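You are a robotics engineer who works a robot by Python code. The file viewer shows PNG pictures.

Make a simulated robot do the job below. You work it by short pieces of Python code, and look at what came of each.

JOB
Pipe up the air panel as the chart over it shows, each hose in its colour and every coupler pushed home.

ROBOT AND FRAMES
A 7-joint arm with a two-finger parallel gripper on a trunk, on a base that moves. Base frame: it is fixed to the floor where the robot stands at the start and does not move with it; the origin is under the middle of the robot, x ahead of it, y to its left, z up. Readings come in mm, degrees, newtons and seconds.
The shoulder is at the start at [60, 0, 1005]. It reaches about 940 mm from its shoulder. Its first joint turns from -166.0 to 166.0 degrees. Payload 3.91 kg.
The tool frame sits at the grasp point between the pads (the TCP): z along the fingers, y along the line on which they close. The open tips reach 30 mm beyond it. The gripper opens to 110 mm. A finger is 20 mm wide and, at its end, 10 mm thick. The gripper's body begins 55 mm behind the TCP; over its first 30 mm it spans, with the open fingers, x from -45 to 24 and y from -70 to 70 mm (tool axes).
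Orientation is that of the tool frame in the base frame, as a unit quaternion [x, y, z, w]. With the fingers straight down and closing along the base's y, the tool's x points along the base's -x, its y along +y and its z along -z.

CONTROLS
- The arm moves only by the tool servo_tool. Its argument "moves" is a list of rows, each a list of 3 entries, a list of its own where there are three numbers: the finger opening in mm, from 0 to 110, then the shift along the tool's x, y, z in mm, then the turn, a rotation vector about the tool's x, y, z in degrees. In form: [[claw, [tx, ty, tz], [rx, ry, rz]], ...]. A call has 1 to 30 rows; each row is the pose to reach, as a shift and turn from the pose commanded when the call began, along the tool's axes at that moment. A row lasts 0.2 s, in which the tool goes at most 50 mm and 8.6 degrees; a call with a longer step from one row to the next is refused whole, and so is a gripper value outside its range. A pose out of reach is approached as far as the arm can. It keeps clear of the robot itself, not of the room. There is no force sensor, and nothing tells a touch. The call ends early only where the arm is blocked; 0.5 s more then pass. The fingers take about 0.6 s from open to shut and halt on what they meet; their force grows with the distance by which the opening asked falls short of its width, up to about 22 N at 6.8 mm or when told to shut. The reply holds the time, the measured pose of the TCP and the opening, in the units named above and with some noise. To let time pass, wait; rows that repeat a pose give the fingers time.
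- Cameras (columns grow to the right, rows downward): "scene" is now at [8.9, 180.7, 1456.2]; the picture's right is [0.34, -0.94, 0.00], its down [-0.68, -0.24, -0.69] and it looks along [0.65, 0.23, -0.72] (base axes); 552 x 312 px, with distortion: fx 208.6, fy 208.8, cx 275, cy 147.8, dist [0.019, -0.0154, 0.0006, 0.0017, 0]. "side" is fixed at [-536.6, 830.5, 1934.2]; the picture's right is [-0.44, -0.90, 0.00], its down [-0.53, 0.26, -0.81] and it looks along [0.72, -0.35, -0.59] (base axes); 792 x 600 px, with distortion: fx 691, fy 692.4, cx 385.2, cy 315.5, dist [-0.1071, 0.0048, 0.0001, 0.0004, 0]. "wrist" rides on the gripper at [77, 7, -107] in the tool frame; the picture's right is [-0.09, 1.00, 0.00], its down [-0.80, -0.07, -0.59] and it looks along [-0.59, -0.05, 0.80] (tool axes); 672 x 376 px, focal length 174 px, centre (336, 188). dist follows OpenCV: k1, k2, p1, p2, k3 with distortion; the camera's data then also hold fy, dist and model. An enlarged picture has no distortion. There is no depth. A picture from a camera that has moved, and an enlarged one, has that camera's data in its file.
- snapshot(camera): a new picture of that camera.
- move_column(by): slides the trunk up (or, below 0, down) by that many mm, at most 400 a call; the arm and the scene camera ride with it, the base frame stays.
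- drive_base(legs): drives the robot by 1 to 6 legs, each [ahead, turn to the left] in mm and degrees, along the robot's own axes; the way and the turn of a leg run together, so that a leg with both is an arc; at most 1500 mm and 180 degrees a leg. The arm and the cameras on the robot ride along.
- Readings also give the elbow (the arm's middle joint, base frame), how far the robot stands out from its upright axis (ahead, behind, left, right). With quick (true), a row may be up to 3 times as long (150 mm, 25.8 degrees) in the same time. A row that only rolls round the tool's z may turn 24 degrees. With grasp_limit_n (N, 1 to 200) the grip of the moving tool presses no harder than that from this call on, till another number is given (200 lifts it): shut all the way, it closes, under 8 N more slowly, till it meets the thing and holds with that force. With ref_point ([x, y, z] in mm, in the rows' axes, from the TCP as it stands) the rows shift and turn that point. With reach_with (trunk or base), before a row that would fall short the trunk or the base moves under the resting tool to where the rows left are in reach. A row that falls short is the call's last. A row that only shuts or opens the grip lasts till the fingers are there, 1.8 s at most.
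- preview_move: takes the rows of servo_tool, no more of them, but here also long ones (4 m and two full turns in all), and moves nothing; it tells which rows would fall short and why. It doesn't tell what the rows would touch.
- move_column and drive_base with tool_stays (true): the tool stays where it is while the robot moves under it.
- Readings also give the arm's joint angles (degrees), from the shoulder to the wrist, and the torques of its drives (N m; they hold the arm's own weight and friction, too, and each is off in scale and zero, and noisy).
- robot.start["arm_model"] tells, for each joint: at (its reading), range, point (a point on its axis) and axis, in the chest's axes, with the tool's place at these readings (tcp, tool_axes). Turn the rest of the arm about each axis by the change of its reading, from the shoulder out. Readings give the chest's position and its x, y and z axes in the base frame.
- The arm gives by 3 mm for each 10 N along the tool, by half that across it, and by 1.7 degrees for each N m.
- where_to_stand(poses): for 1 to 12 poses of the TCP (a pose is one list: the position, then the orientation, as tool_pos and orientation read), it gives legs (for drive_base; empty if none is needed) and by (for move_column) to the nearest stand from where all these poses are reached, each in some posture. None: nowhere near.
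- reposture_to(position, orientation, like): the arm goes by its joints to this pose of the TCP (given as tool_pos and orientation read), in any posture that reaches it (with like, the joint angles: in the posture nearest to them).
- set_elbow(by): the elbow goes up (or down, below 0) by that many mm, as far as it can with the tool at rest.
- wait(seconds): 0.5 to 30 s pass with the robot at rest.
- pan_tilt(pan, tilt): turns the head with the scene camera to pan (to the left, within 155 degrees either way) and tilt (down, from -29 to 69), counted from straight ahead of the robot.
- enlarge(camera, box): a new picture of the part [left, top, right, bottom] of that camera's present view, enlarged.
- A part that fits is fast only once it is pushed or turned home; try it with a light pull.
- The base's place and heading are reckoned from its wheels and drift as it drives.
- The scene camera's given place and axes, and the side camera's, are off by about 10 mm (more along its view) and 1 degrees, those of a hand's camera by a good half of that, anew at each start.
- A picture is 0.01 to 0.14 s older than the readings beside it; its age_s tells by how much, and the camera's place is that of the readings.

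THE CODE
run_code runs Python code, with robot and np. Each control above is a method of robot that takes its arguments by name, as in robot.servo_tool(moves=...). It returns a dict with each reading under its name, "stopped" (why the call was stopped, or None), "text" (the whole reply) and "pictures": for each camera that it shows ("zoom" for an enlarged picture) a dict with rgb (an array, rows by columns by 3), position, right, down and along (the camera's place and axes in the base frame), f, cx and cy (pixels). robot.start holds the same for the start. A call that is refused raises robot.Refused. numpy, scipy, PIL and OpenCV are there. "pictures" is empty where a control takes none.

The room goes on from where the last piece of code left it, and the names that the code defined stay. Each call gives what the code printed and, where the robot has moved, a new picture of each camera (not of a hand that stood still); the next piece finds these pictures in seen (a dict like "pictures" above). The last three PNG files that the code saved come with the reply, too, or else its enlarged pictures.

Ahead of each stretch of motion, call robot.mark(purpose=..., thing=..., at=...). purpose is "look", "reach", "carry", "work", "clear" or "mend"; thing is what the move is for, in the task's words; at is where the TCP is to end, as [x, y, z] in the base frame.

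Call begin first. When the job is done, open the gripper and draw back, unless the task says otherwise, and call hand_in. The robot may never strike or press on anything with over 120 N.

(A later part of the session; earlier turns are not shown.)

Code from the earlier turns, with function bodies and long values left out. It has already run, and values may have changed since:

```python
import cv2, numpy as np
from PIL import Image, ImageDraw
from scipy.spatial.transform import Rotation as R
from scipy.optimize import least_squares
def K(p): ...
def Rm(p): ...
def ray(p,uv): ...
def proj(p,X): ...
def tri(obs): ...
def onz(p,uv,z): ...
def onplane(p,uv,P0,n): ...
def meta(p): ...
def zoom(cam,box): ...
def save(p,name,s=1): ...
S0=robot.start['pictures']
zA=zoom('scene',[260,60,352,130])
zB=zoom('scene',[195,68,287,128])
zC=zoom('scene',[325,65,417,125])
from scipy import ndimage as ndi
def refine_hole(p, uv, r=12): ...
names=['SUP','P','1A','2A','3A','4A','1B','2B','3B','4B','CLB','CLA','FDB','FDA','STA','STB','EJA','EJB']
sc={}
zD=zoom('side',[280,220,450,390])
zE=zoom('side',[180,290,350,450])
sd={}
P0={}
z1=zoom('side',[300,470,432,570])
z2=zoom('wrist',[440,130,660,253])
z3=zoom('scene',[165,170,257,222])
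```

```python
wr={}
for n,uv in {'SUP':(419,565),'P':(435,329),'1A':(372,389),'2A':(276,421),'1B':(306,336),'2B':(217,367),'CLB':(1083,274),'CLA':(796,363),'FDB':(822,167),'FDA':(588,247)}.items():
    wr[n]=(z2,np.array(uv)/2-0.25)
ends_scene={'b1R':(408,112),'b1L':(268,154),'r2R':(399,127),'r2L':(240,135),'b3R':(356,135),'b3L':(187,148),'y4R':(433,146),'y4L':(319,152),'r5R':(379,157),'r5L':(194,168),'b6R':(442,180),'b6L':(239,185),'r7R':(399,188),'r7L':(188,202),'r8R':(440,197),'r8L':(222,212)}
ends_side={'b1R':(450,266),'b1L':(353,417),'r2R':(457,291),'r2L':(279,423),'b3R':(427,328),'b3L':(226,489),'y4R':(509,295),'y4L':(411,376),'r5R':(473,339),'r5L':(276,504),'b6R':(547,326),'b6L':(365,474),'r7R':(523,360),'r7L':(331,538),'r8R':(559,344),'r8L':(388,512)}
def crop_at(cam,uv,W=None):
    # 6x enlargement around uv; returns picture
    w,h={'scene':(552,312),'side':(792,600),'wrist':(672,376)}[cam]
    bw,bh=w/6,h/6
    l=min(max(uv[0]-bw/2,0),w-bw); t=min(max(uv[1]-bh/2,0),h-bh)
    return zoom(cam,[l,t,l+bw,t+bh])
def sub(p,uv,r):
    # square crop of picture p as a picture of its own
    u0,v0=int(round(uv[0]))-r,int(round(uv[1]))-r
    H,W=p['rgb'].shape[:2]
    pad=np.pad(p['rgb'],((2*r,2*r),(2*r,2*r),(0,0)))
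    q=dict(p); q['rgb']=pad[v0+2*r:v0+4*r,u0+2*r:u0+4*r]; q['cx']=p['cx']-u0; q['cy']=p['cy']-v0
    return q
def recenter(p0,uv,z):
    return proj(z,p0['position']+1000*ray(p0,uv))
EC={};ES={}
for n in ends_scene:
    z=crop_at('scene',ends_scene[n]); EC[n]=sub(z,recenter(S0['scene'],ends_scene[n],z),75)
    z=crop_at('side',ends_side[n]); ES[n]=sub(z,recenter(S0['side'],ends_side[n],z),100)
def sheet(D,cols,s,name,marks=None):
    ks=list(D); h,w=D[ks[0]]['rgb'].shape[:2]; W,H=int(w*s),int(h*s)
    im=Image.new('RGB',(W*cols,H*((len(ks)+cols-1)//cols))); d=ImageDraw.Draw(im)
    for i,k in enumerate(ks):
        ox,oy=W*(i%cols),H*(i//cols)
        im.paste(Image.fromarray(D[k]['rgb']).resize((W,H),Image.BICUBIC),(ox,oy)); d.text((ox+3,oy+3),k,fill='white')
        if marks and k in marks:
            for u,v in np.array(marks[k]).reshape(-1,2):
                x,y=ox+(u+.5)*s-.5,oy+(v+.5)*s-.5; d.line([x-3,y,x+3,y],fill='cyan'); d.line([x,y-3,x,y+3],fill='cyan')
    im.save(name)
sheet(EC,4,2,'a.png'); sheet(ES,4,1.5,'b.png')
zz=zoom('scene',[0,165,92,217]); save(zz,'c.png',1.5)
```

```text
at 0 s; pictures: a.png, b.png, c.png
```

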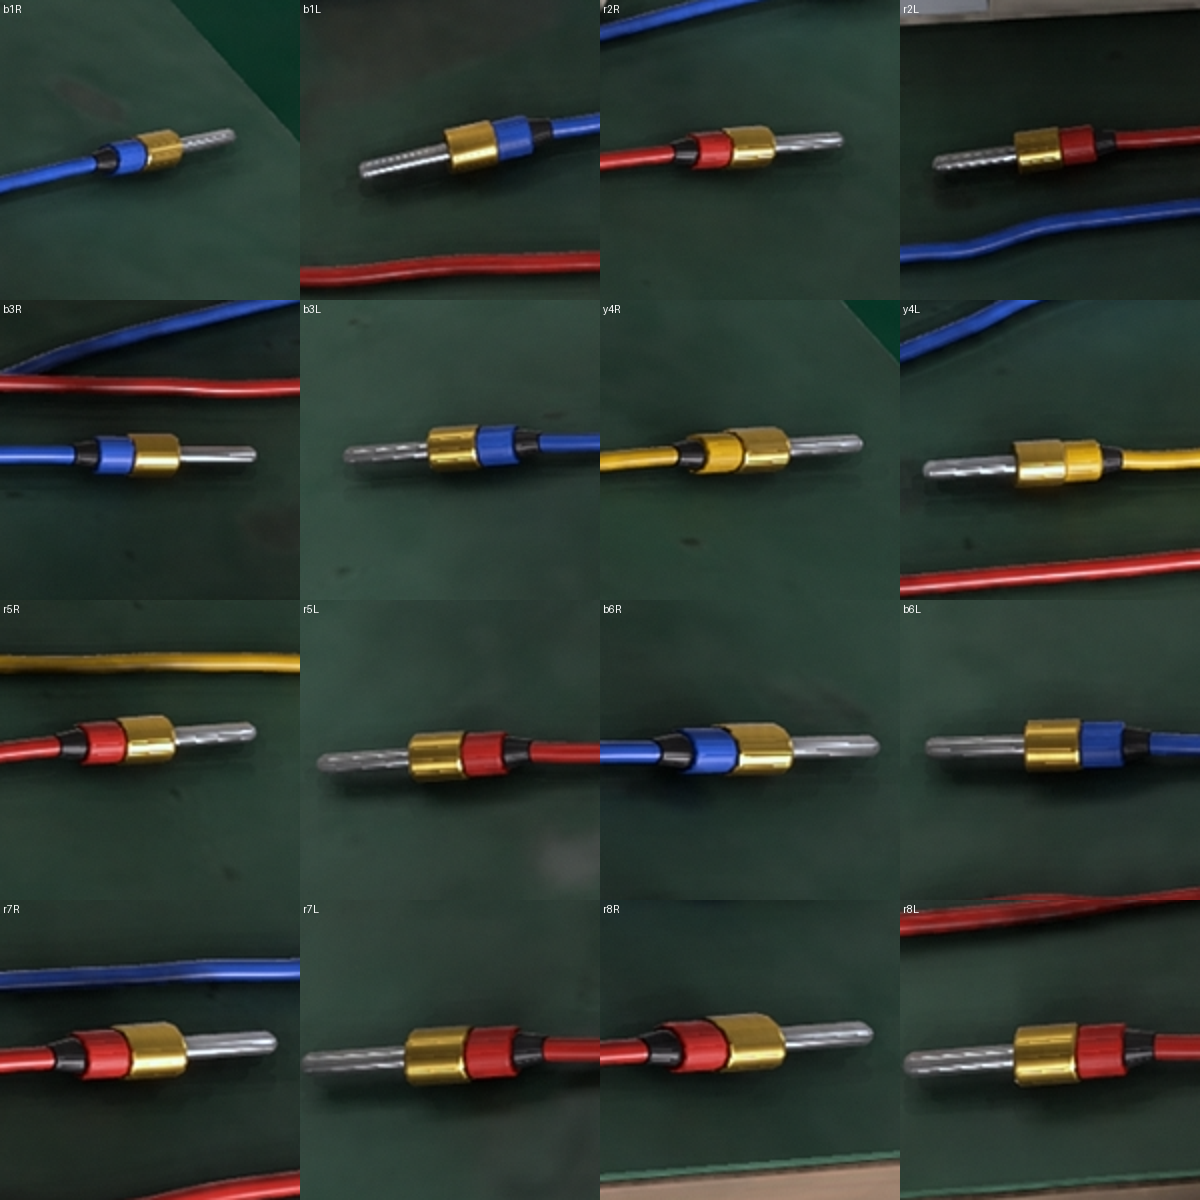

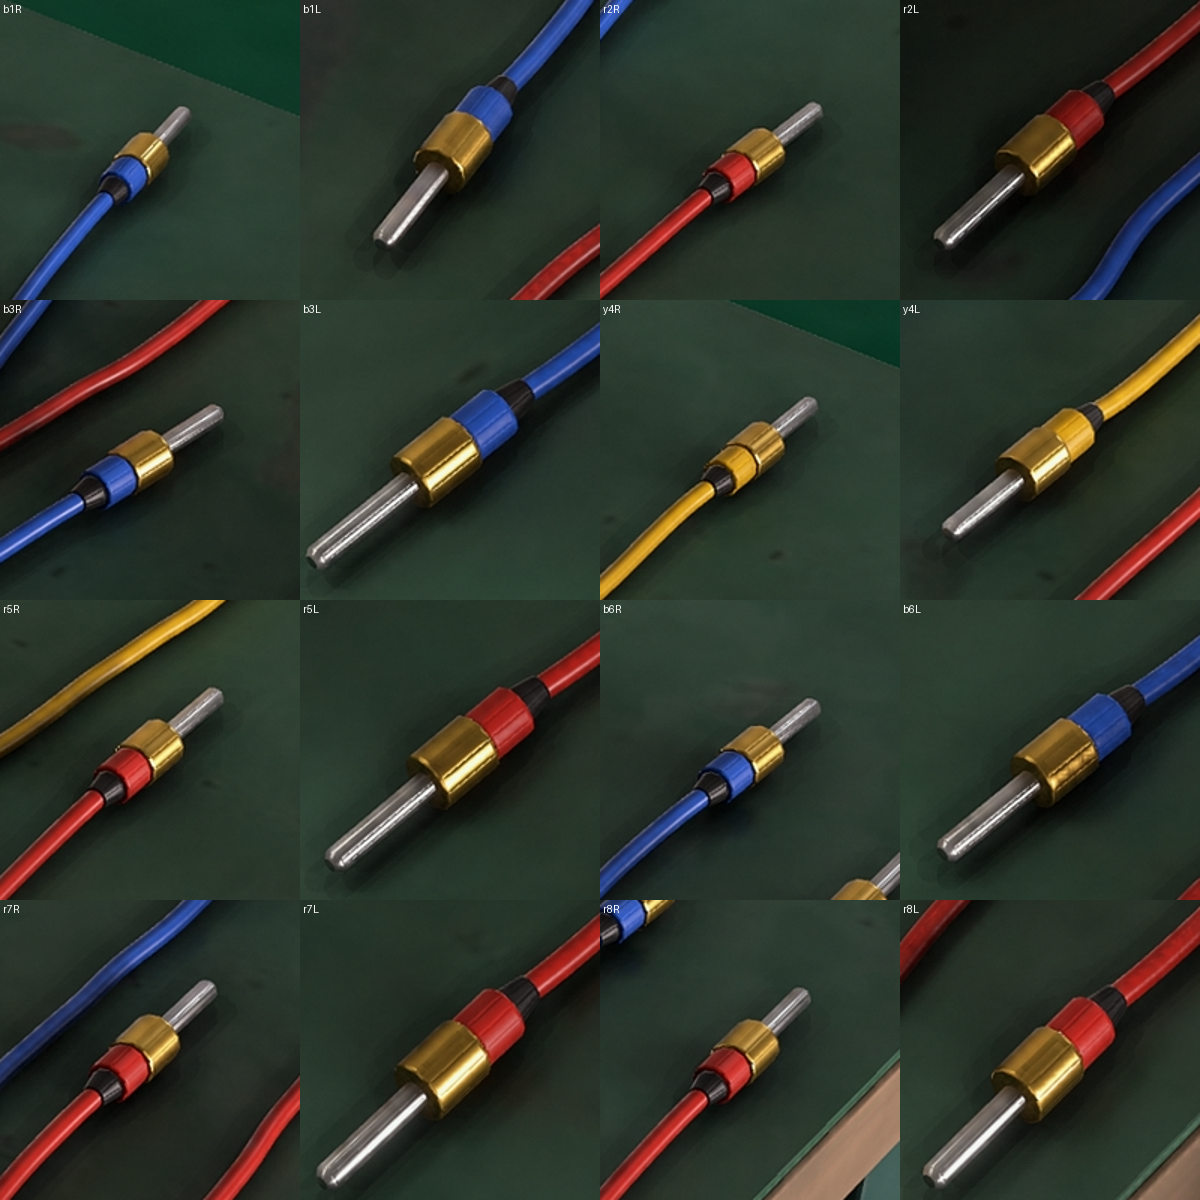

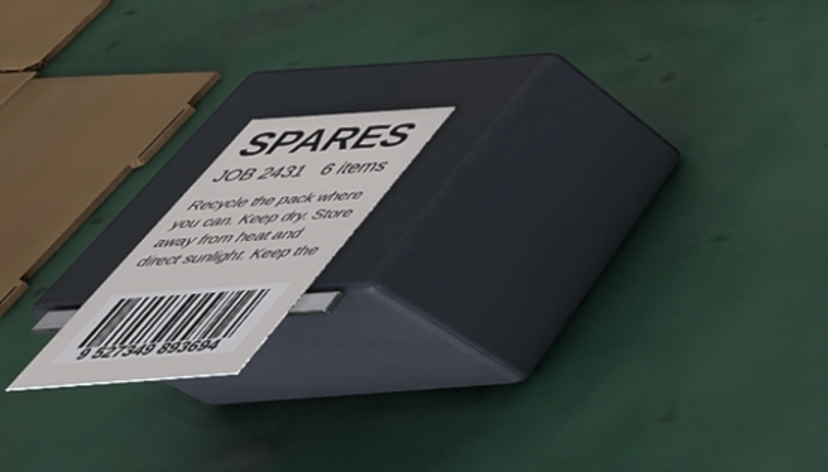

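```python
pc={'b1R':[(235,133),(97,163)],'b1L':[(360,171),(552,126)],'r2R':[(843,140),(675,153)],'r2L':[(933,163),(1115,140)],'b3R':[(256,454),(77,455)],'b3L':[(344,455),(539,443)],'y4R':[(862,442),(680,456)],'y4L':[(924,469),(1122,459)],'r5R':[(255,732),(60,745)],'r5L':[(318,763),(530,751)],'b6R':[(879,746),(662,751)],'b6L':[(926,747),(1149,744)],'r7R':[(276,1042),(55,1058)],'r7L':[(303,1062),(543,1049)],'r8R':[(872,1032),(652,1050)],'r8L':[(905,1065),(1154,1047)]}
ps={'b1R':[(185,110),(108,196)],'b1L':[(381,244),(510,81)],'r2R':[(818,106),(706,195)],'r2L':[(941,243),(1106,89)],'b3R':[(219,409),(80,498)],'b3L':[(314,561),(527,389)],'y4R':[(813,402),(710,488)],'y4L':[(949,533),(1097,411)],'r5R':[(218,693),(99,797)],'r5L':[(331,863),(543,688)],'b6R':[(816,703),(703,797)],'b6L':[(944,854),(1137,695)],'r7R':[(211,985),(96,1096)],'r7L':[(325,1180),(530,988)],'r8R':[(805,992),(703,1096)],'r8L':[(930,1180),(1117,996)]}
def untile(uv,i,cols,T,s): return (np.array(uv,float)-[T*(i%cols),T*(i//cols)]+.5)/s-.5
EN=list(pc)
oc={n:[untile(u,i,4,300,2) for u in pc[n]] for i,n in enumerate(EN)}
os_={n:[untile(u,i,4,300,1.5) for u in ps[n]] for i,n in enumerate(EN)}
def corr(p,c):
    # c: 3 position (camera axes, mm) + 3 rotation (camera axes, deg)
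    M=Rm(p); U,_,Vt=np.linalg.svd(M); M=U@Vt
    q=dict(p); q['position']=np.array(p['position'],float)+np.array(c[:3])@M
    M2=R.from_rotvec(np.radians(c[3:6])).as_matrix().T@M
    q['right'],q['down'],q['along']=M2
    return q
def pj(p,X):
    c=(np.array(X,float)-p['position'])@Rm(p).T
    return np.stack([p['f']*c[...,0]/c[...,2]+p['cx'],p.get('fy',p['f'])*c[...,1]/c[...,2]+p['cy']],-1)
yaw0=np.radians(23.8)
def axes(yaw): return np.array([np.cos(yaw),np.sin(yaw),0]),np.array([np.sin(yaw),-np.cos(yaw),0])  # n (into the panel), u (to the right)
n0,u0=axes(yaw0); O0=P0['2B']
x0=np.r_[np.zeros(18),yaw0,0,0, 808., np.concatenate([[np.dot(P0[n]-O0,u0),P0[n][2]] for n in names]), 0., np.concatenate([onz(EC[n],oc[n][j],808)[:2] for n in EN for j in (0,1)])]
def unpack(x):
    cs,cd,cw=x[0:6],x[6:12],x[12:18]; yaw,d1,d2,zt=x[18:22]; n,u=axes(yaw)
    L=x[22:58].reshape(18,2); d3=x[58]
    P={k:np.r_[O0[:2],0]+u*L[i,0]+n*(d1+(d2 if i>=10 else 0)+(d3 if i==0 else 0))+[0,0,L[i,1]] for i,k in enumerate(names)}
    E=np.c_[x[59:].reshape(-1,2),np.full(32,zt)].reshape(16,2,3)
    return cs,cd,cw,P,E
def resid(x):
    cs,cd,cw,P,E=unpack(x); r=[]
    for k in names:
        r+=list((pj(corr(sc[k][0],cs),P[k])-sc[k][1])/0.4)+list((pj(corr(sd[k][0],cd),P[k])-sd[k][1])/0.5)
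        if k in wr: r+=list((pj(corr(wr[k][0],cw),P[k])-wr[k][1])/0.6)
    for i,k in enumerate(EN):
        r+=list(((pj(corr(EC[k],cs),E[i])-oc[k])/1.2).ravel())+list(((pj(corr(ES[k],cd),E[i])-os_[k])/1.5).ravel())
    r+=list(cs/[7,7,12,.7,.7,.7])+list(cd/[7,7,12,.7,.7,.7])+list(cw/[4,4,6,.4,.4,.4])
    return np.array(r)
s=least_squares(resid,x0,loss='soft_l1'); xB=s.x
cs,cd,cw,P1,E1=unpack(xB); print('rms',np.sqrt(np.mean(resid(xB)**2)))
with np.printoptions(precision=2):
    print(cs,cd,cw); print('yaw',np.degrees(xB[18]),xB[19:22],xB[58])
n1,u1=axes(xB[18])
for i,k in enumerate(names): print(k,P1[k],xB[22+2*i:24+2*i])
def loc(X): return np.array([np.dot(X-P1['2B'],u1),np.dot(X-P1['2B'],n1),X[2]])
for i,k in enumerate(EN): print(k,E1[i,0],loc(E1[i,0]),loc(E1[i,1]),round(np.linalg.norm(E1[i,0]-E1[i,1]),1))
for i in range(8): print(EN[2*i],'tail-tail',np.linalg.norm(E1[2*i,1]-E1[2*i+1,1]))
```

```text
rms 0.28303197897715665
[ 4.84 -0.69  9.12 -0.17 -0.36  0.21] [-2.29 -5.08 -4.98  0.7   0.13  0.04] [ 0.35 -2.34 -0.69  0.07  0.09 -0.26]
yaw 24.230939727309156 [ -5.89   0.05 834.94] 0.30016998002778555
SUP [ 735.1  318.3 1049.9] [   3.6 1049.9]
P [691.1 415.3 906.8] [-102.9  906.8]
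1A [712.3 368.2 934.6] [-51.2 934.6]
2A [733.5 321.1 934.7] [  0.5 934.7]
3A [754.8 273.8 934.7] [ 52.3 934.7]
4A [776.  226.7 934.7] [104.  934.7]
1B [712.3 368.1 878.9] [-51.2 878.9]
2B [733.5 321.  879. ] [  0.5 879. ]
3B [754.8 273.8 879. ] [ 52.3 879. ]
4B [776.  226.6 879. ] [104. 879.]
CLB [ 608.2  599.5 1000.9] [-304.9 1000.9]
CLA [ 653.1  499.7 1001.1] [-195.5 1001.1]
FDB [608.2 599.5 886.6] [-304.9  886.6]
FDA [653.2 499.6 886.6] [-195.4  886.6]
STA [ 816.5  136.9 1001.4] [ 202.5 1001.4]
STB [ 861.4   37.1 1001.5] [ 311.9 1001.5]
EJA [816.5 136.8 887.1] [202.5 887.1]
EJB [861.4  37.1 887.1] [311.9 887.1]
b1R [1019.5 -170.6  834.9] [565.7  59.  834.9] [502.3  46.1 834.9] 64.7
b1L [505.2 419.9 834.9] [-183.8 -167.6  834.9] [-119.  -153.4  834.9] 66.4
r2R [ 884.6 -126.3  834.9] [469.9 -45.8 834.9] [404.5 -47.6 834.9] 65.4
r2L [565.  585.6 834.9] [-310.5  -45.1  834.9] [-245.7  -37.1  834.9] 65.2
b3R [761.9  43.8 834.9] [264.4 -87.9 834.9] [201.7 -82.9 834.9] 63.0
b3L [430.  750.4 834.9] [-516.2 -100.6  834.9] [-451.3  -99.3  834.9] 64.8
y4R [ 802.8 -252.6  834.9] [ 551.5 -172.3  834.9] [ 487.1 -173.   834.9] 64.4
y4L [579.1 244.6 834.9] [   6.3 -172.2  834.9] [  72.  -172.4  834.9] 65.7
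r5R [671.9 -46.3 834.9] [ 309.7 -207.   834.9] [ 245.1 -207.7  834.9] 64.6
r5L [348.5 666.9 834.9] [-473.4 -209.2  834.9] [-408.5 -209.9  834.9] 64.9
b6R [ 627.5 -257.7  834.9] [ 484.2 -334.2  834.9] [ 419.7 -330.9  834.9] 64.5
b6L [343.6 472.8 834.9] [-298.5 -293.2  834.9] [-233.5 -296.8  834.9] 65.1
r7R [ 542.6 -114.   834.9] [ 318.3 -352.6  834.9] [ 253.7 -352.8  834.9] 64.6
r7L [224.3 601.4 834.9] [-464.7 -349.3  834.9] [-400.4 -350.1  834.9] 64.3
r8R [ 553.2 -236.8  834.9] [ 434.6 -393.4  834.9] [ 370.8 -393.9  834.9] 63.8
r8L [230.9 477.6 834.9] [-349.1 -394.   834.9] [-284.1 -394.3  834.9] 65.0
b1R tail-tail 652.5605813411428
r2R tail-tail 650.3231761038479
b3R tail-tail 653.2311064512544
y4R tail-tail 415.08661619178315
r5R tail-tail 653.5450208249962
b6R tail-tail 654.1400021967927
r7R tail-tail 654.1610024947798
r8R tail-tail 654.9255696062681
at 0 s; pictures: none, as the robot has not moved
```

```python
SC=corr(S0['scene'],cs); SD=corr(S0['side'],cd)
for nm,p,uv in [('FR',SC,(501,203)),('FL',SC,(128,233)),('BL',SC,(178,100)),('FRs',SD,(602,317)),('BLs',SD,(99,432)),('panelL',SD,(206,442)),('panelR',SD,(429,291)),('Redge',SD,(432,250)),('back',SD,(188,374))]:
    X=onz(p,uv,826); print(nm,X,loc(X))
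Pp=P1['2B']+n1*45
for nm,uv in [('panel top L',(182,334)),('panel top R',(434,194)),('chart TL',(247,180)),('chart TR',(383,123)),('chart BL',(258,284))]:
    X=onplane(SD,uv,Pp,n1); print(nm,loc(X))
print('robot',loc(np.zeros(3)))
a=zoom('wrist',[0,0,260,146]); b=zoom('wrist',[0,130,260,276]); c=zoom('wrist',[300,0,560,146])
save(a,'a.png',1.5);save(b,'b.png',1.5);save(c,'c.png',1.5)
```

```text
FR [ 584.7 -394.2  826. ] [ 591.1 -429.2  826. ]
FL [ 97.9 678.7 826. ] [-587.1 -432.8  826. ]
BL [729.5 985.4 826. ] [-607.5  269.   826. ]
FRs [ 591.4 -399.4  826. ] [ 598.6 -425.2  826. ]
BLs [743.  932.9 826. ] [-554.1  259.8  826. ]
panelL [606.5 715.5 826. ] [-411.9   46.   826. ]
panelR [919.4 -27.  826. ] [393.6  26.6 826. ]
Redge [1123.2 -151.8  826. ] [591.1 161.2 826. ]
back [857.2 697.2 826. ] [-292.3  267.1  826. ]
panel top L [-413.7   45.  1128.9]
panel top R [ 423.3   45.  1119.8]
chart TL [-207.1   45.  1382.4]
chart TR [ 206.    45.  1380.6]
chart BL [-210.9   45.  1144.3]
robot [  -8.3 -800.6    0. ]
at 0 s; pictures: a.png, b.png, c.png
```

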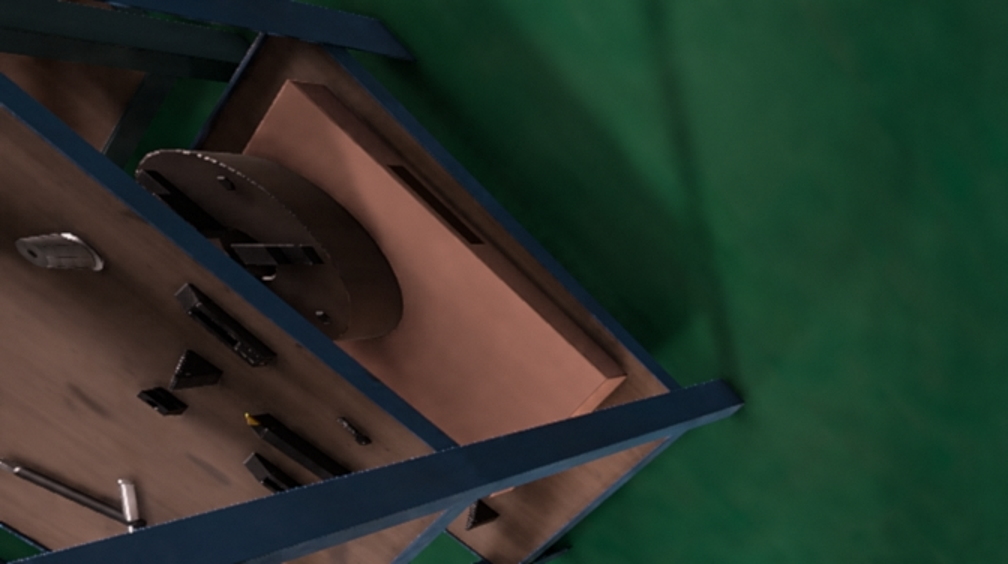

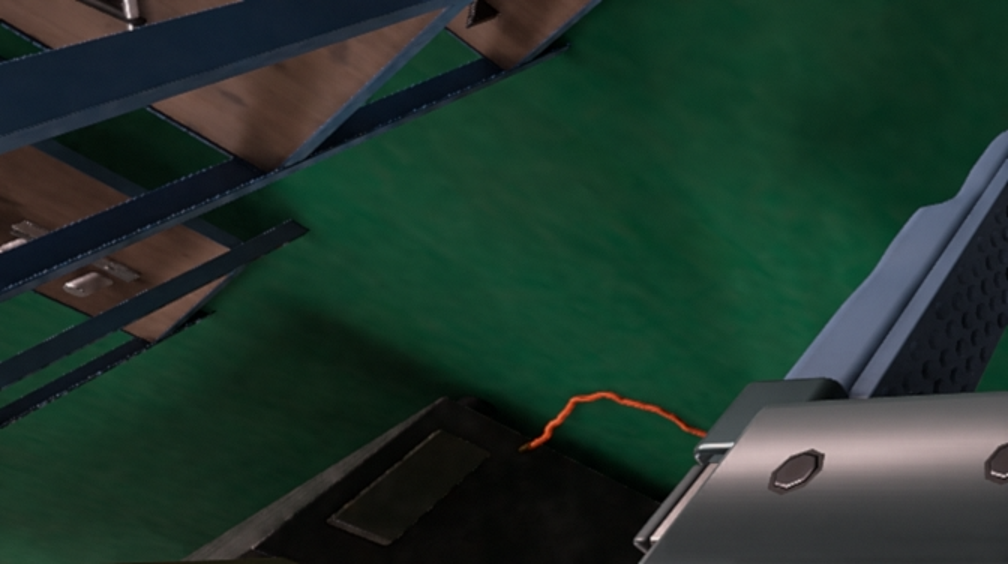

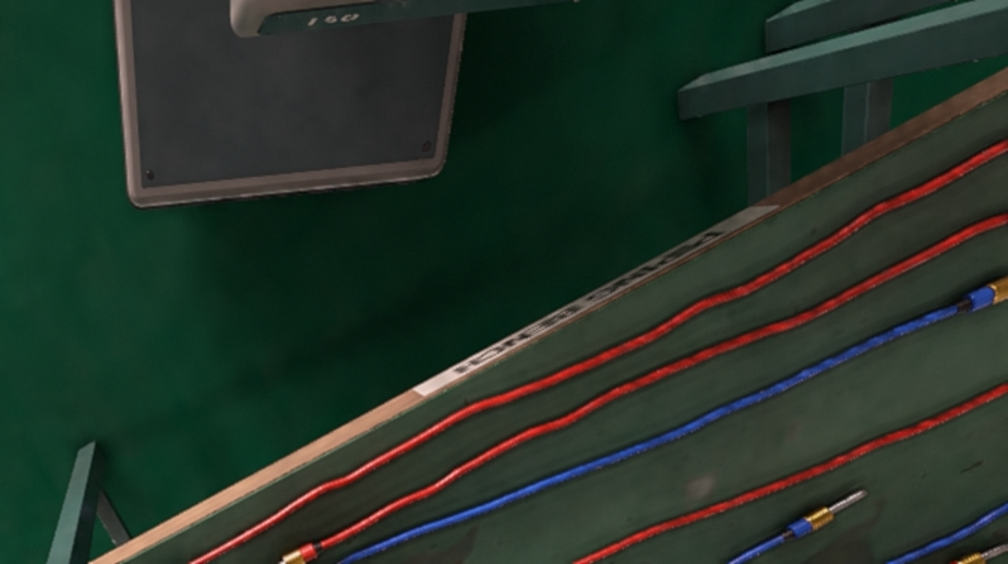

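```python
X,res=tri([(SC,(283,267)),(SD,(508,499))]); print('platform corner',X,res)
W0=corr(S0['wrist'],cw)
for uv in [(333,53),(415,45)]: print('base corner at z=250/300',onz(W0,uv,250),onz(W0,uv,300))
OO=np.r_[P1['2B'][:2],0]
def W(u,n,z): return OO+u*u1+n*n1+np.array([0,0,z])
def Rtool(phi,theta,roll=0):
    # phi: heading of the coupler's axis, degrees to the left of the panel normal; theta: angle of fingers below that axis
    a=np.cos(np.radians(phi))*n1-np.sin(np.radians(phi))*u1; t=np.radians(theta); Z=np.array([0,0,1.])
    z=np.cos(t)*a-np.sin(t)*Z; x=-np.sin(t)*a-np.cos(t)*Z
    return R.from_rotvec(a*np.radians(roll))*R.from_matrix(np.c_[x,np.cross(z,x),z])
poses=[list(W(420,-46,858))+list(Rtool(-90,60).as_quat()),list(W(-460,-100,858))+list(Rtool(90,60).as_quat()),list(W(-300,-394,858))+list(Rtool(90,60).as_quat()),list(W(380,-394,858))+list(Rtool(-90,60).as_quat()),list(W(312,-25,1025))+list(Rtool(0,60).as_quat()),list(W(-305,-25,910))+list(Rtool(0,60).as_quat()),list(W(0,-120,900))+list(Rtool(0,60).as_quat())]
r=robot.where_to_stand(poses=[[float(v) for v in p] for p in poses]); print(r['text'])
a=zoom('side',[600,110,732,230]); b=zoom('side',[490,380,792,600]); c=zoom('wrist',[180,130,292,240])
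save(a,'a.png');save(b,'b.png');save(c,'c.png',1.5)
```

```text
platform corner [162.8 214.  848.1] [np.float64(0.1583507437734236), np.float64(0.15835074377330946)]
base corner at z=250/300 [ 238.5 -215.1  250. ] [ 239.8 -214.4  300. ]
base corner at z=250/300 [241.2 218.6 250. ] [242.4 201.  300. ]
legs: [[0.0, 18.4], [237.2, 0.0], [0.0, -18.4]]
by: -100.0
at 0 s; pictures: scene, wrist, side, a.png, b.png, c.png
```

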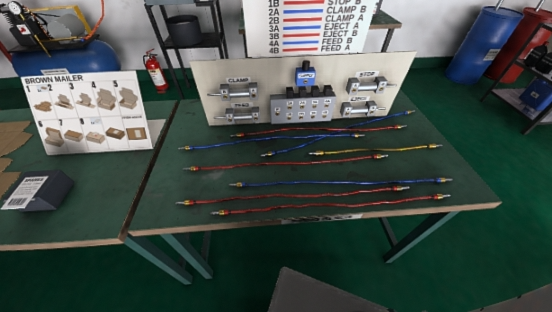

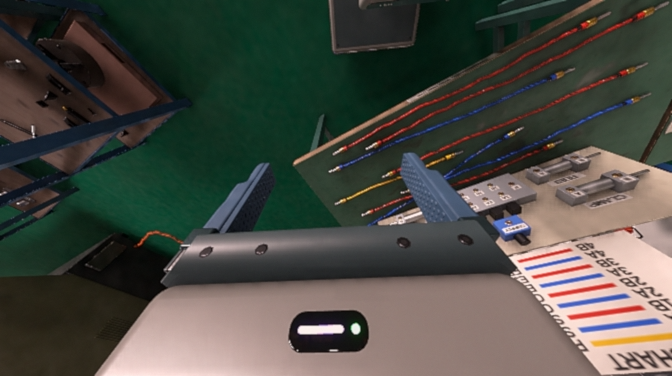

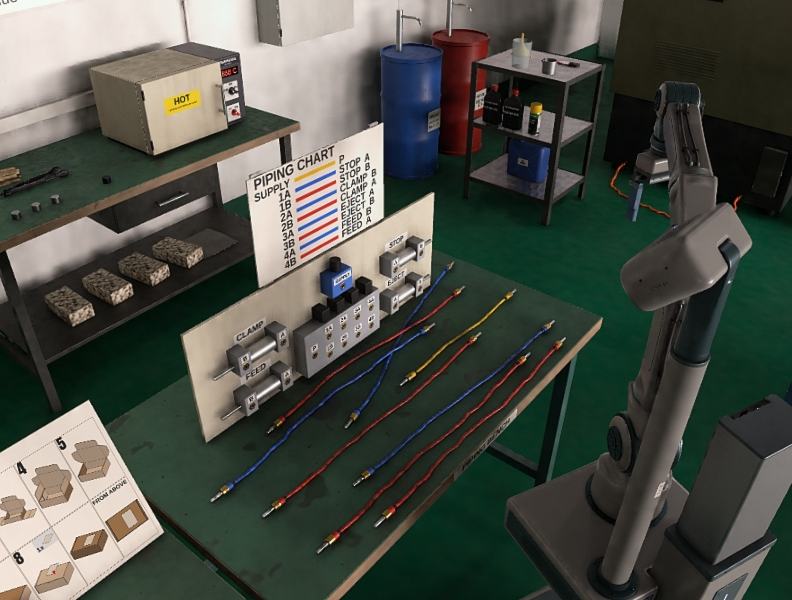

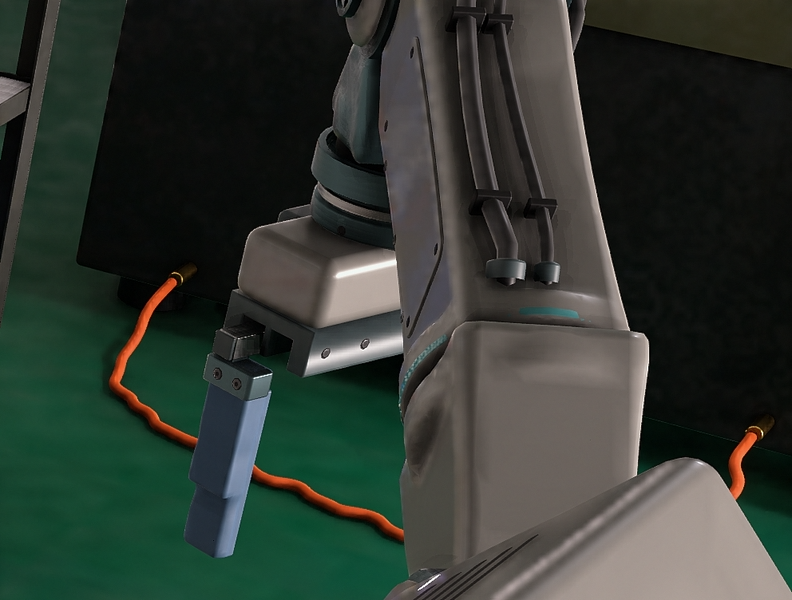

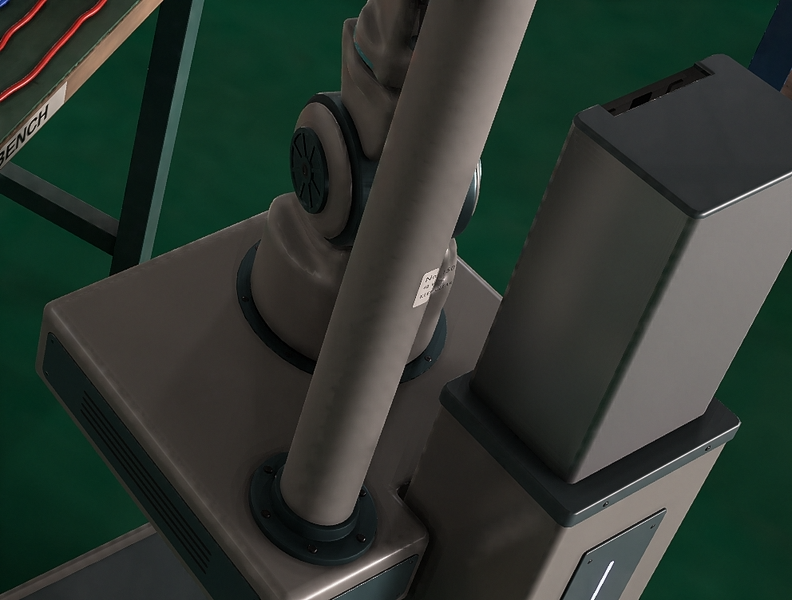

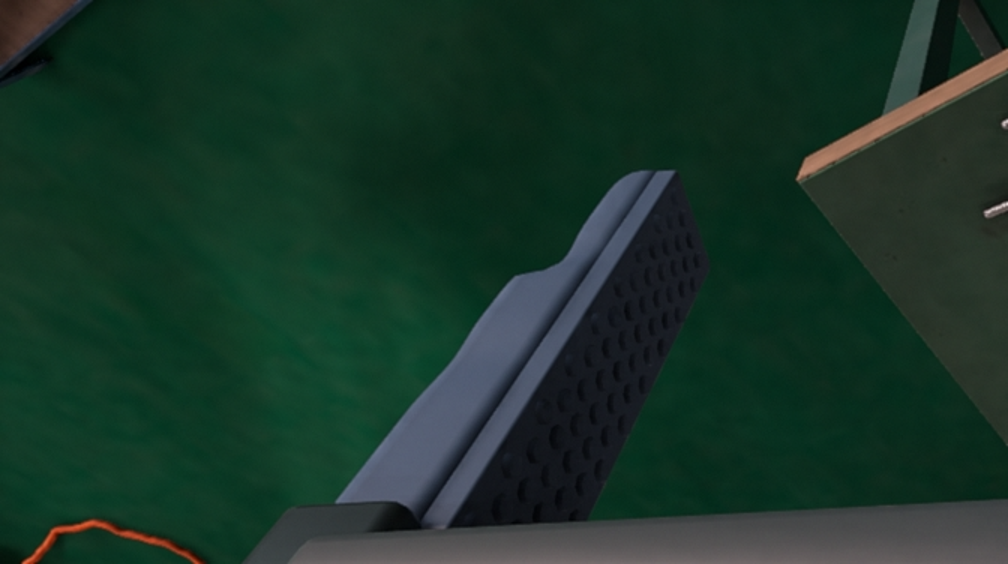

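```python
def fl(v): return [round(float(a),1) for a in v]
robot.mark(purpose='reach',thing='hoses on the piping bench',at=fl(W(232,-295,1331)))
r=robot.drive_base(legs=[[160,24.5]]); print(r['text'])
```

```text
clock: 2.0
tool_pos: [549.9, -18.5, 1331.0]
orientation: [-0.205, 0.979, 0.0, 0.0]
gripper_width: 110.0
joint angles: [21.1, -0.1, -14.6, 70.8, 0.0, 109.3, -35.6]
joint torques: [-0.97, -8.14, 0.69, -7.5, -0.08, 0.18, 0.07]
elbow: [237.5, 46.0, 1384.3]
trunk travel left (down, up): [-450.0, 160.0]
robot x, y, heading: [147.6, 31.8, 23.7]
stands out: [402.0, 250.0, 268.0, 277.0]
chest position: [148.2, 31.4, 1004.8]
chest axes: [[0.9155, 0.4024, 0.0001], [-0.4024, 0.9155, 0.0], [-0.0001, -0.0001, 1.0]]
head pan, tilt: [19.7, 46.3]
at 2 s; pictures: scene, wrist, side
```

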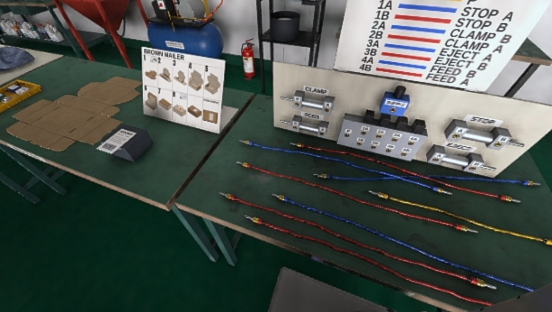

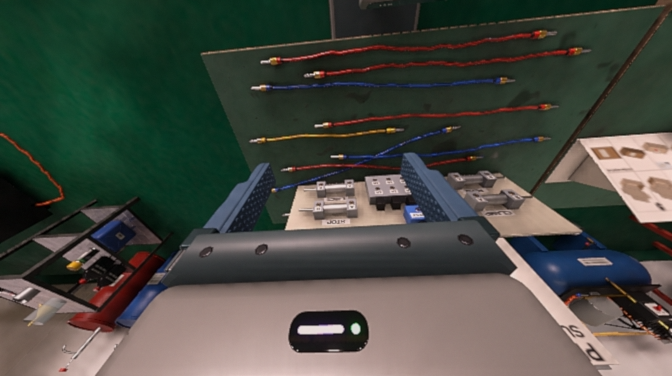

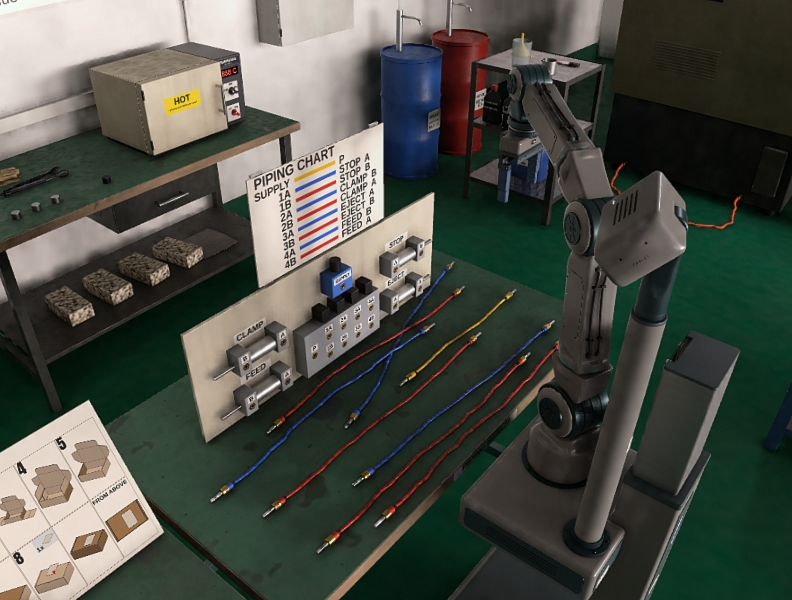

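```python
a=zoom('scene',[0,20,180,122]); b=zoom('side',[455,105,587,205]); c=zoom('scene',[0,100,280,258])
save(a,'a.png',2);save(b,'b.png',1.3);save(c,'c.png',2)
```

```text
at 2 s; pictures: a.png, b.png, c.png
```

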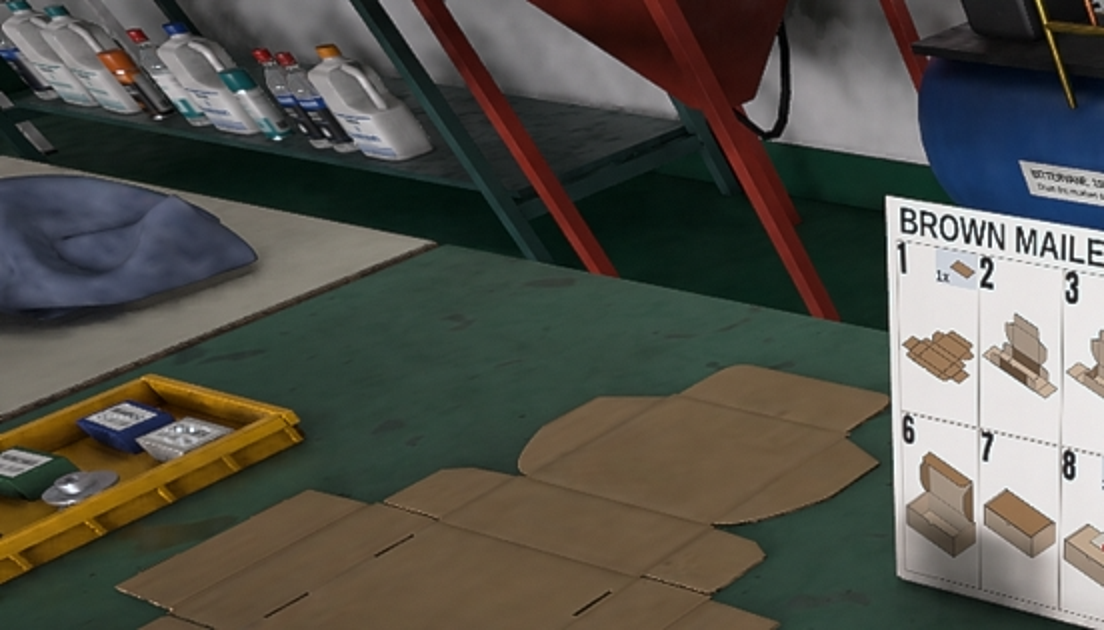

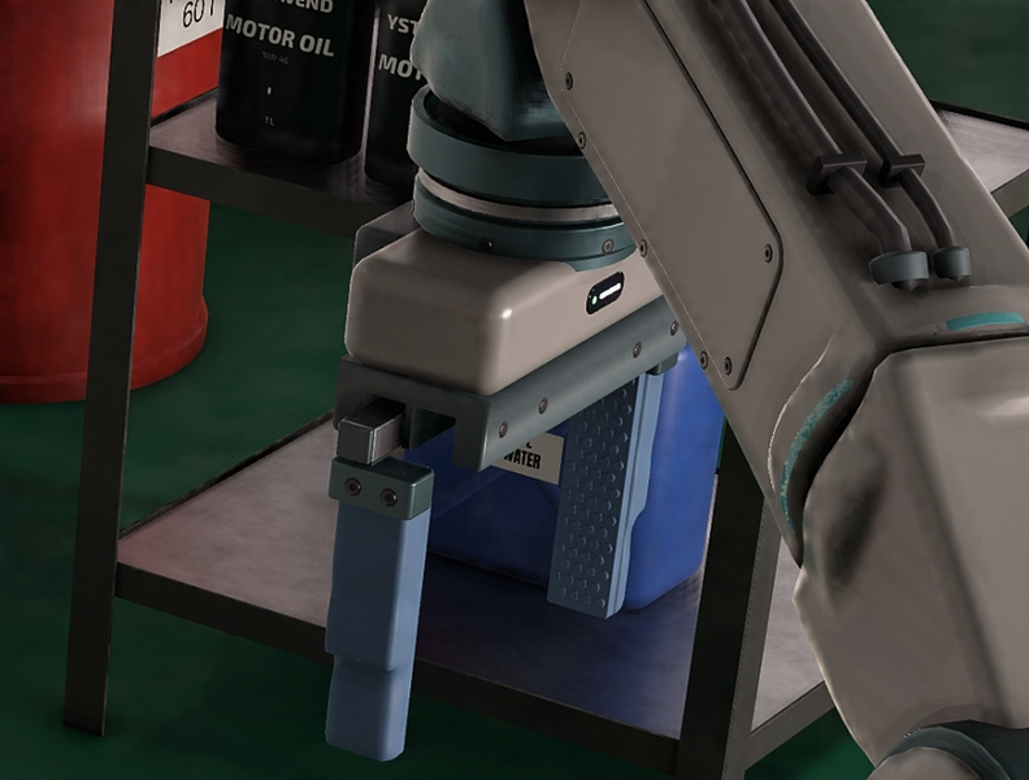

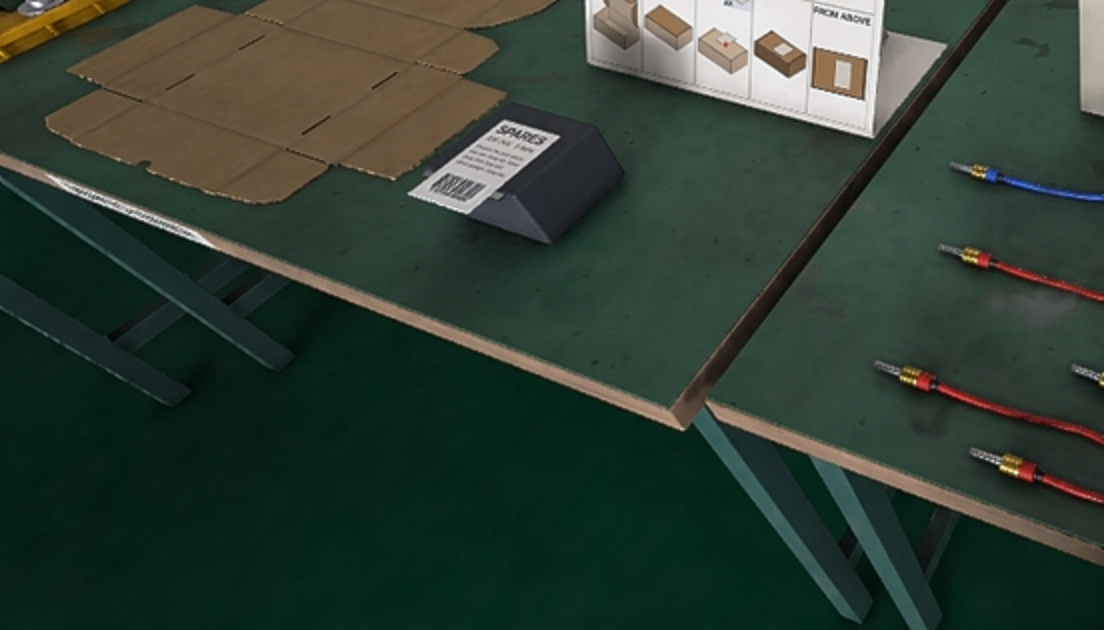

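```python
AM=robot.start['arm_model']
_at=np.array(AM['at']);_pt=np.array(AM['point']);_ax=np.array(AM['axis']);_ax/=np.linalg.norm(_ax,axis=1,keepdims=True);_rg=np.array(AM['range'])
def fk(q,st):
    Rr=np.eye(3);t=np.zeros(3);pts=[]
    for i in range(7):
        pts.append(Rr@_pt[i]+t)
        Ri=R.from_rotvec(_ax[i]*np.radians(q[i]-_at[i])).as_matrix()
        t=Rr@(_pt[i]-Ri@_pt[i])+t; Rr=Rr@Ri
    C=np.array(st['chest axes']).T; c=np.array(st['chest position'])
    return C@(Rr@np.array(AM['tcp'])+t)+c, R.from_matrix(C@Rr@np.array(AM['tool_axes']).T), [C@p+c for p in pts]
def ik(p,Q,st,q0):
    def f(q):
        a,b,_=fk(q,st); return np.r_[a-p,200*(b*Q.inv()).as_rotvec(),0.01*(q-q0)]
    s=least_squares(f,np.clip(q0,_rg[:,0]+1,_rg[:,1]-1),bounds=(_rg[:,0],_rg[:,1]),max_nfev=40)
    return s.x,np.linalg.norm(s.fun[:6])
ST=r
p,Q,pts=fk(np.array(ST['joint angles']),ST); print(p,Q.as_quat(),[loc(a) for a in pts])
SH=pts[1]
CAMp=np.array([77,7,-107.]); CAMR=np.array([[-.09,1,0],[-.8,-.07,-.59],[-.59,-.05,.8]])
G=np.array([W(u,n,830) for u in range(-300,420,40) for n in (70,100,130,160,200,240)]); GL=np.array([loc(g) for g in G])
def vis(p,Q):
    c=p+Q.apply(CAMp); cl=loc(c); d=Q.inv().apply(G-c)@CAMR.T
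    uv=174*d[:,:2]/d[:,2:]+[336,188]
    ok=(d[:,2]>0)&(uv[:,0]>5)&(uv[:,0]<667)&(uv[:,1]>5)&((uv[:,1]<225)|((abs(uv[:,0]-336)>200)&(uv[:,1]<300)))
    if cl[1]<55:
        t=(55-cl[1])/(GL[:,1]-cl[1]); X=cl+(GL-cl)*t[:,None]
        ok&=~(((abs(X[:,0])<415)&(X[:,2]<1128))|((abs(X[:,0])<212)&(X[:,2]<1385)))
    return ok
BODY=np.array([[x,y,z] for x in(-45,24) for y in(-70,0,70) for z in(-55,-120)]+[[0,y,z] for y in (-30,30) for z in (30,-10)]+[[100,0,-107],[0,0,-205]])
def clear(p,Q):
    B=np.array([loc(b) for b in p+Q.apply(BODY)]); m=(B[:,2]-826).min()
    for lo,hi in [([-415,0,826],[415,58,1128]),([-212,40,1128],[212,60,1385])]:
        m=min(m,np.linalg.norm(np.maximum(np.maximum(lo-B,B-hi),0),axis=1).min())
    return m
rng=np.random.default_rng(0); best=[]
for i in range(60000):
    ph,th,ro=rng.uniform(-120,10),rng.uniform(35,110),rng.uniform(-50,50)
    Q=Rtool(ph,th,ro); d=np.array([rng.uniform(.2,1),rng.uniform(.4,1),rng.uniform(0,.8)]); d/=np.linalg.norm(d)
    w=SH+712*(d[0]*u1+d[1]*n1+[0,0,d[2]]); p=w+Q.apply([0,0,205])
    v=vis(p,Q).mean()
    if v>0.25 and clear(p,Q)>50: best.append((v,ph,th,ro,loc(p),loc(p+Q.apply(CAMp))))
best.sort(key=lambda a:-a[0])
for b in best[:12]: print(np.round(b[:4],2),b[4],b[5])
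```

```text
[ 550.3  -18.3 1331.2] [-0.2  1.   0.   0. ] [array([  24.4, -592.6,  844.9]), array([  24.4, -592.6, 1004.9]), array([  24.3, -592.8, 1118.9]), array([  46.5, -562.8, 1385. ]), array([ 101.6, -487.5, 1457.6]), array([ 234.4, -306.4, 1536.2]), array([ 234.3, -306.3, 1466.2])]
[   0.3 -119.2  107.9   43.8] [ 362.2   73.4 1227.8] [ 287.    21.8 1323.2]
[   0.3 -110.2  101.3   47.2] [ 354.4   65.4 1256.5] [ 274.5    6.  1343.2]
at 2 s; pictures: none, as the robot has not moved
```

```python
G=np.array([W(u,n,830) for u in (250,300,350,390) for n in (75,100,130,160,200,240)]); GL=np.array([loc(g) for g in G])
for dz in (0,100,160):
    best=[]
    for i in range(25000):
        ph,th,ro=rng.uniform(-100,10),rng.uniform(35,110),rng.uniform(-45,45)
        Q=Rtool(ph,th,ro); d=np.array([rng.uniform(.2,1),rng.uniform(.4,1),rng.uniform(0,.8)]); d/=np.linalg.norm(d)
        w=SH+[0,0,dz]+720*(d[0]*u1+d[1]*n1+[0,0,d[2]]); p=w+Q.apply([0,0,205])
        v=vis(p,Q).mean()
        if v>0.25 and clear(p,Q)>45: best.append((v,ph,th,ro,loc(p),loc(p+Q.apply(CAMp))))
    best.sort(key=lambda a:-a[0]); print(dz)
    for b in best[:6]: print(round(b[0],2),np.round(b[1:4]),b[4],b[5])
```

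```text
0
0.75 [  6.  39. -39.] [615.   58.5 976.1] [619.2 -73.4 977.8]
0.67 [  4.  42. -44.] [617.6  69.5 980.2] [612.6 -62.3 985.2]
0.62 [ 10.  42. -41.] [583.7  90.5 956.1] [591.7 -41.1 962.4]
0.62 [  2.  44. -24.] [586.3  59.4 955.4] [578.1 -71.7 969. ]
0.62 [  2.  38. -40.] [ 624.6   53.5 1013.4] [ 620.9  -78.5 1013.2]
0.62 [  8.  48. -42.] [ 598.5   43.9 1089.5] [ 592.6  -87.1 1105.4]
100
1.0 [-87.  88.  44.] [ 383.3  121.8 1210.7] [ 305.4   50.8 1290.1]
0.96 [-76.  64.  36.] [251.4 234.5 981.3] [ 146.8  175.8 1036.4]
0.88 [-63.  65.  45.] [ 207.5  260.7 1036.6] [ 123.7  172.5 1087.9]
0.83 [-93.  93.  40.] [ 367.6   93.9 1250.9] [ 293.2   30.9 1339.9]
0.83 [-72.  82.  43.] [ 365.2  117.7 1213.5] [ 297.3   32.5 1288.1]
0.83 [-96.  85.  40.] [ 353.2   63.7 1340.5] [ 261.2   13.7 1420.8]
160
1.0 [-90.  83.  38.] [ 374.5  104.3 1296.3] [ 285.1   50.7 1377.3]
1.0 [-90.  93.  36.] [ 382.5  117.7 1180.1] [ 311.7   58.2 1274.4]
0.88 [-82.  72.  41.] [ 281.8  103.2 1416.8] [ 182.5   43.3 1479.7]
0.83 [-93. 104.  43.] [ 292.8   79.7 1392. ] [ 239.8    3.4 1485.8]
0.83 [-81.  94.  37.] [ 284.4   87.8 1341.6] [ 225.9   16.2 1435.8]
0.83 [-97. 109.  38.] [ 290.3   88.8 1344.9] [ 243.9   21.6 1448.7]
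at 2 s; pictures: none, as the robot has not moved
```

```python
from scipy.spatial.transform import Slerp
from scipy.interpolate import BSpline
def pose(st): return np.array(st['tool_pos'],float),R.from_quat(st['orientation'])
def plan(way,grip,vmax=44,wmax=7.8,st=None,ease=0.25,minrows=2):
    # way: list of (p,Q) control poses (last is the goal; inner ones are rounded off). grip: number or (g0,g1,t0,t1)
    p0,Q0=pose(st or ST); ps=np.array([p0]+[w[0] for w in way]); Qs=[Q0]+[w[1] for w in way]
    rv=np.array([(q*Qs[-1].inv()).as_rotvec() for q in Qs])
    C=np.c_[ps,rv]; k=min(2,len(C)-1); n=len(C)
    t=np.r_[np.zeros(k),np.linspace(0,1,n-k+1),np.ones(k)]
    D=BSpline(t,C,k)(np.linspace(0,1,600)); Qd=R.from_rotvec(D[:,3:])*Qs[-1]
    ds=np.maximum(np.linalg.norm(np.diff(D[:,:3],axis=0),axis=1)/vmax,np.degrees((Qd[1:]*Qd[:-1].inv()).magnitude())/wmax)+1e-9
    s=np.r_[0,np.cumsum(ds)]; N=max(minrows,int(np.ceil(s[-1]))) 
    while True:
        e=min(ease*N,2.5); i=np.arange(N)+.5; w=np.minimum(1,np.minimum(i+.3,N-i+.1)/max(e,1e-6)); w*=s[-1]/w.sum()
        if w.max()<=1.0: break
        N+=1
    out=[]; sl=Slerp(s,Qd)
    for j,sj in enumerate(np.minimum(np.cumsum(w),s[-1])):
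        p=np.array([np.interp(sj,s,D[:,a]) for a in range(3)])
        if np.isscalar(grip): g=grip
        else: g=float(np.interp((j+1)/N,[grip[2],grip[3]],[grip[0],grip[1]]))
        out.append((g,p,sl(sj)))
    return out
def rows(pl,st=None):
    p0,Q0=pose(st or ST)
    return [[float(g),[float(a) for a in Q0.inv().apply(p-p0)],[float(a) for a in np.degrees((Q0.inv()*Q).as_rotvec())]] for g,p,Q in pl]
def brief(r):
    p,Q=pose(r); print('t',r['clock'],'stopped',r['stopped'],'loc',loc(p),'grip',r['gripper_width'],'q',np.round(r['joint angles']),'chest z',r['chest position'][2])
def run(pl,**kw):
    global ST
    for i in range(0,len(pl),30):
        ST=robot.servo_tool(moves=rows(pl[i:i+30]),**kw)
        if ST['stopped']: print('STOPPED',ST['text']); break
    brief(ST); p,Q=pose(ST); print('   off by',loc(p)-loc(pl[-1][1]),round(np.degrees((Q*pl[-1][2].inv()).magnitude()),2))
    return ST
def preview(pl):
    r=robot.preview_move(moves=rows(pl if len(pl)<=30 else [pl[int(i)] for i in np.linspace(0,len(pl)-1,30)])); print(len(pl),'rows:',r['text'])
pl=plan([(W(520,-200,1150),Rtool(2,60,-20)),(W(595,50,985),Rtool(4,42,-35))],(110,45,0,.6))
preview(pl); print(min(clear(p,Q) for g,p,Q in pl))
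robot.mark(purpose='look',thing='air panel and hoses',at=fl(ST['tool_pos']))
ST=robot.pan_tilt(pan=-10,tilt=52); brief(ST)
```

```text
17 rows: every row is in reach
64.19005902506603
t 3.4 stopped None loc [ 233.5 -306.1 1331.7] grip 110.0 q [ 21.  -0. -15.  71.   0. 109. -36.] chest z 1004.8
at 3 s; pictures: scene, wrist, side
```

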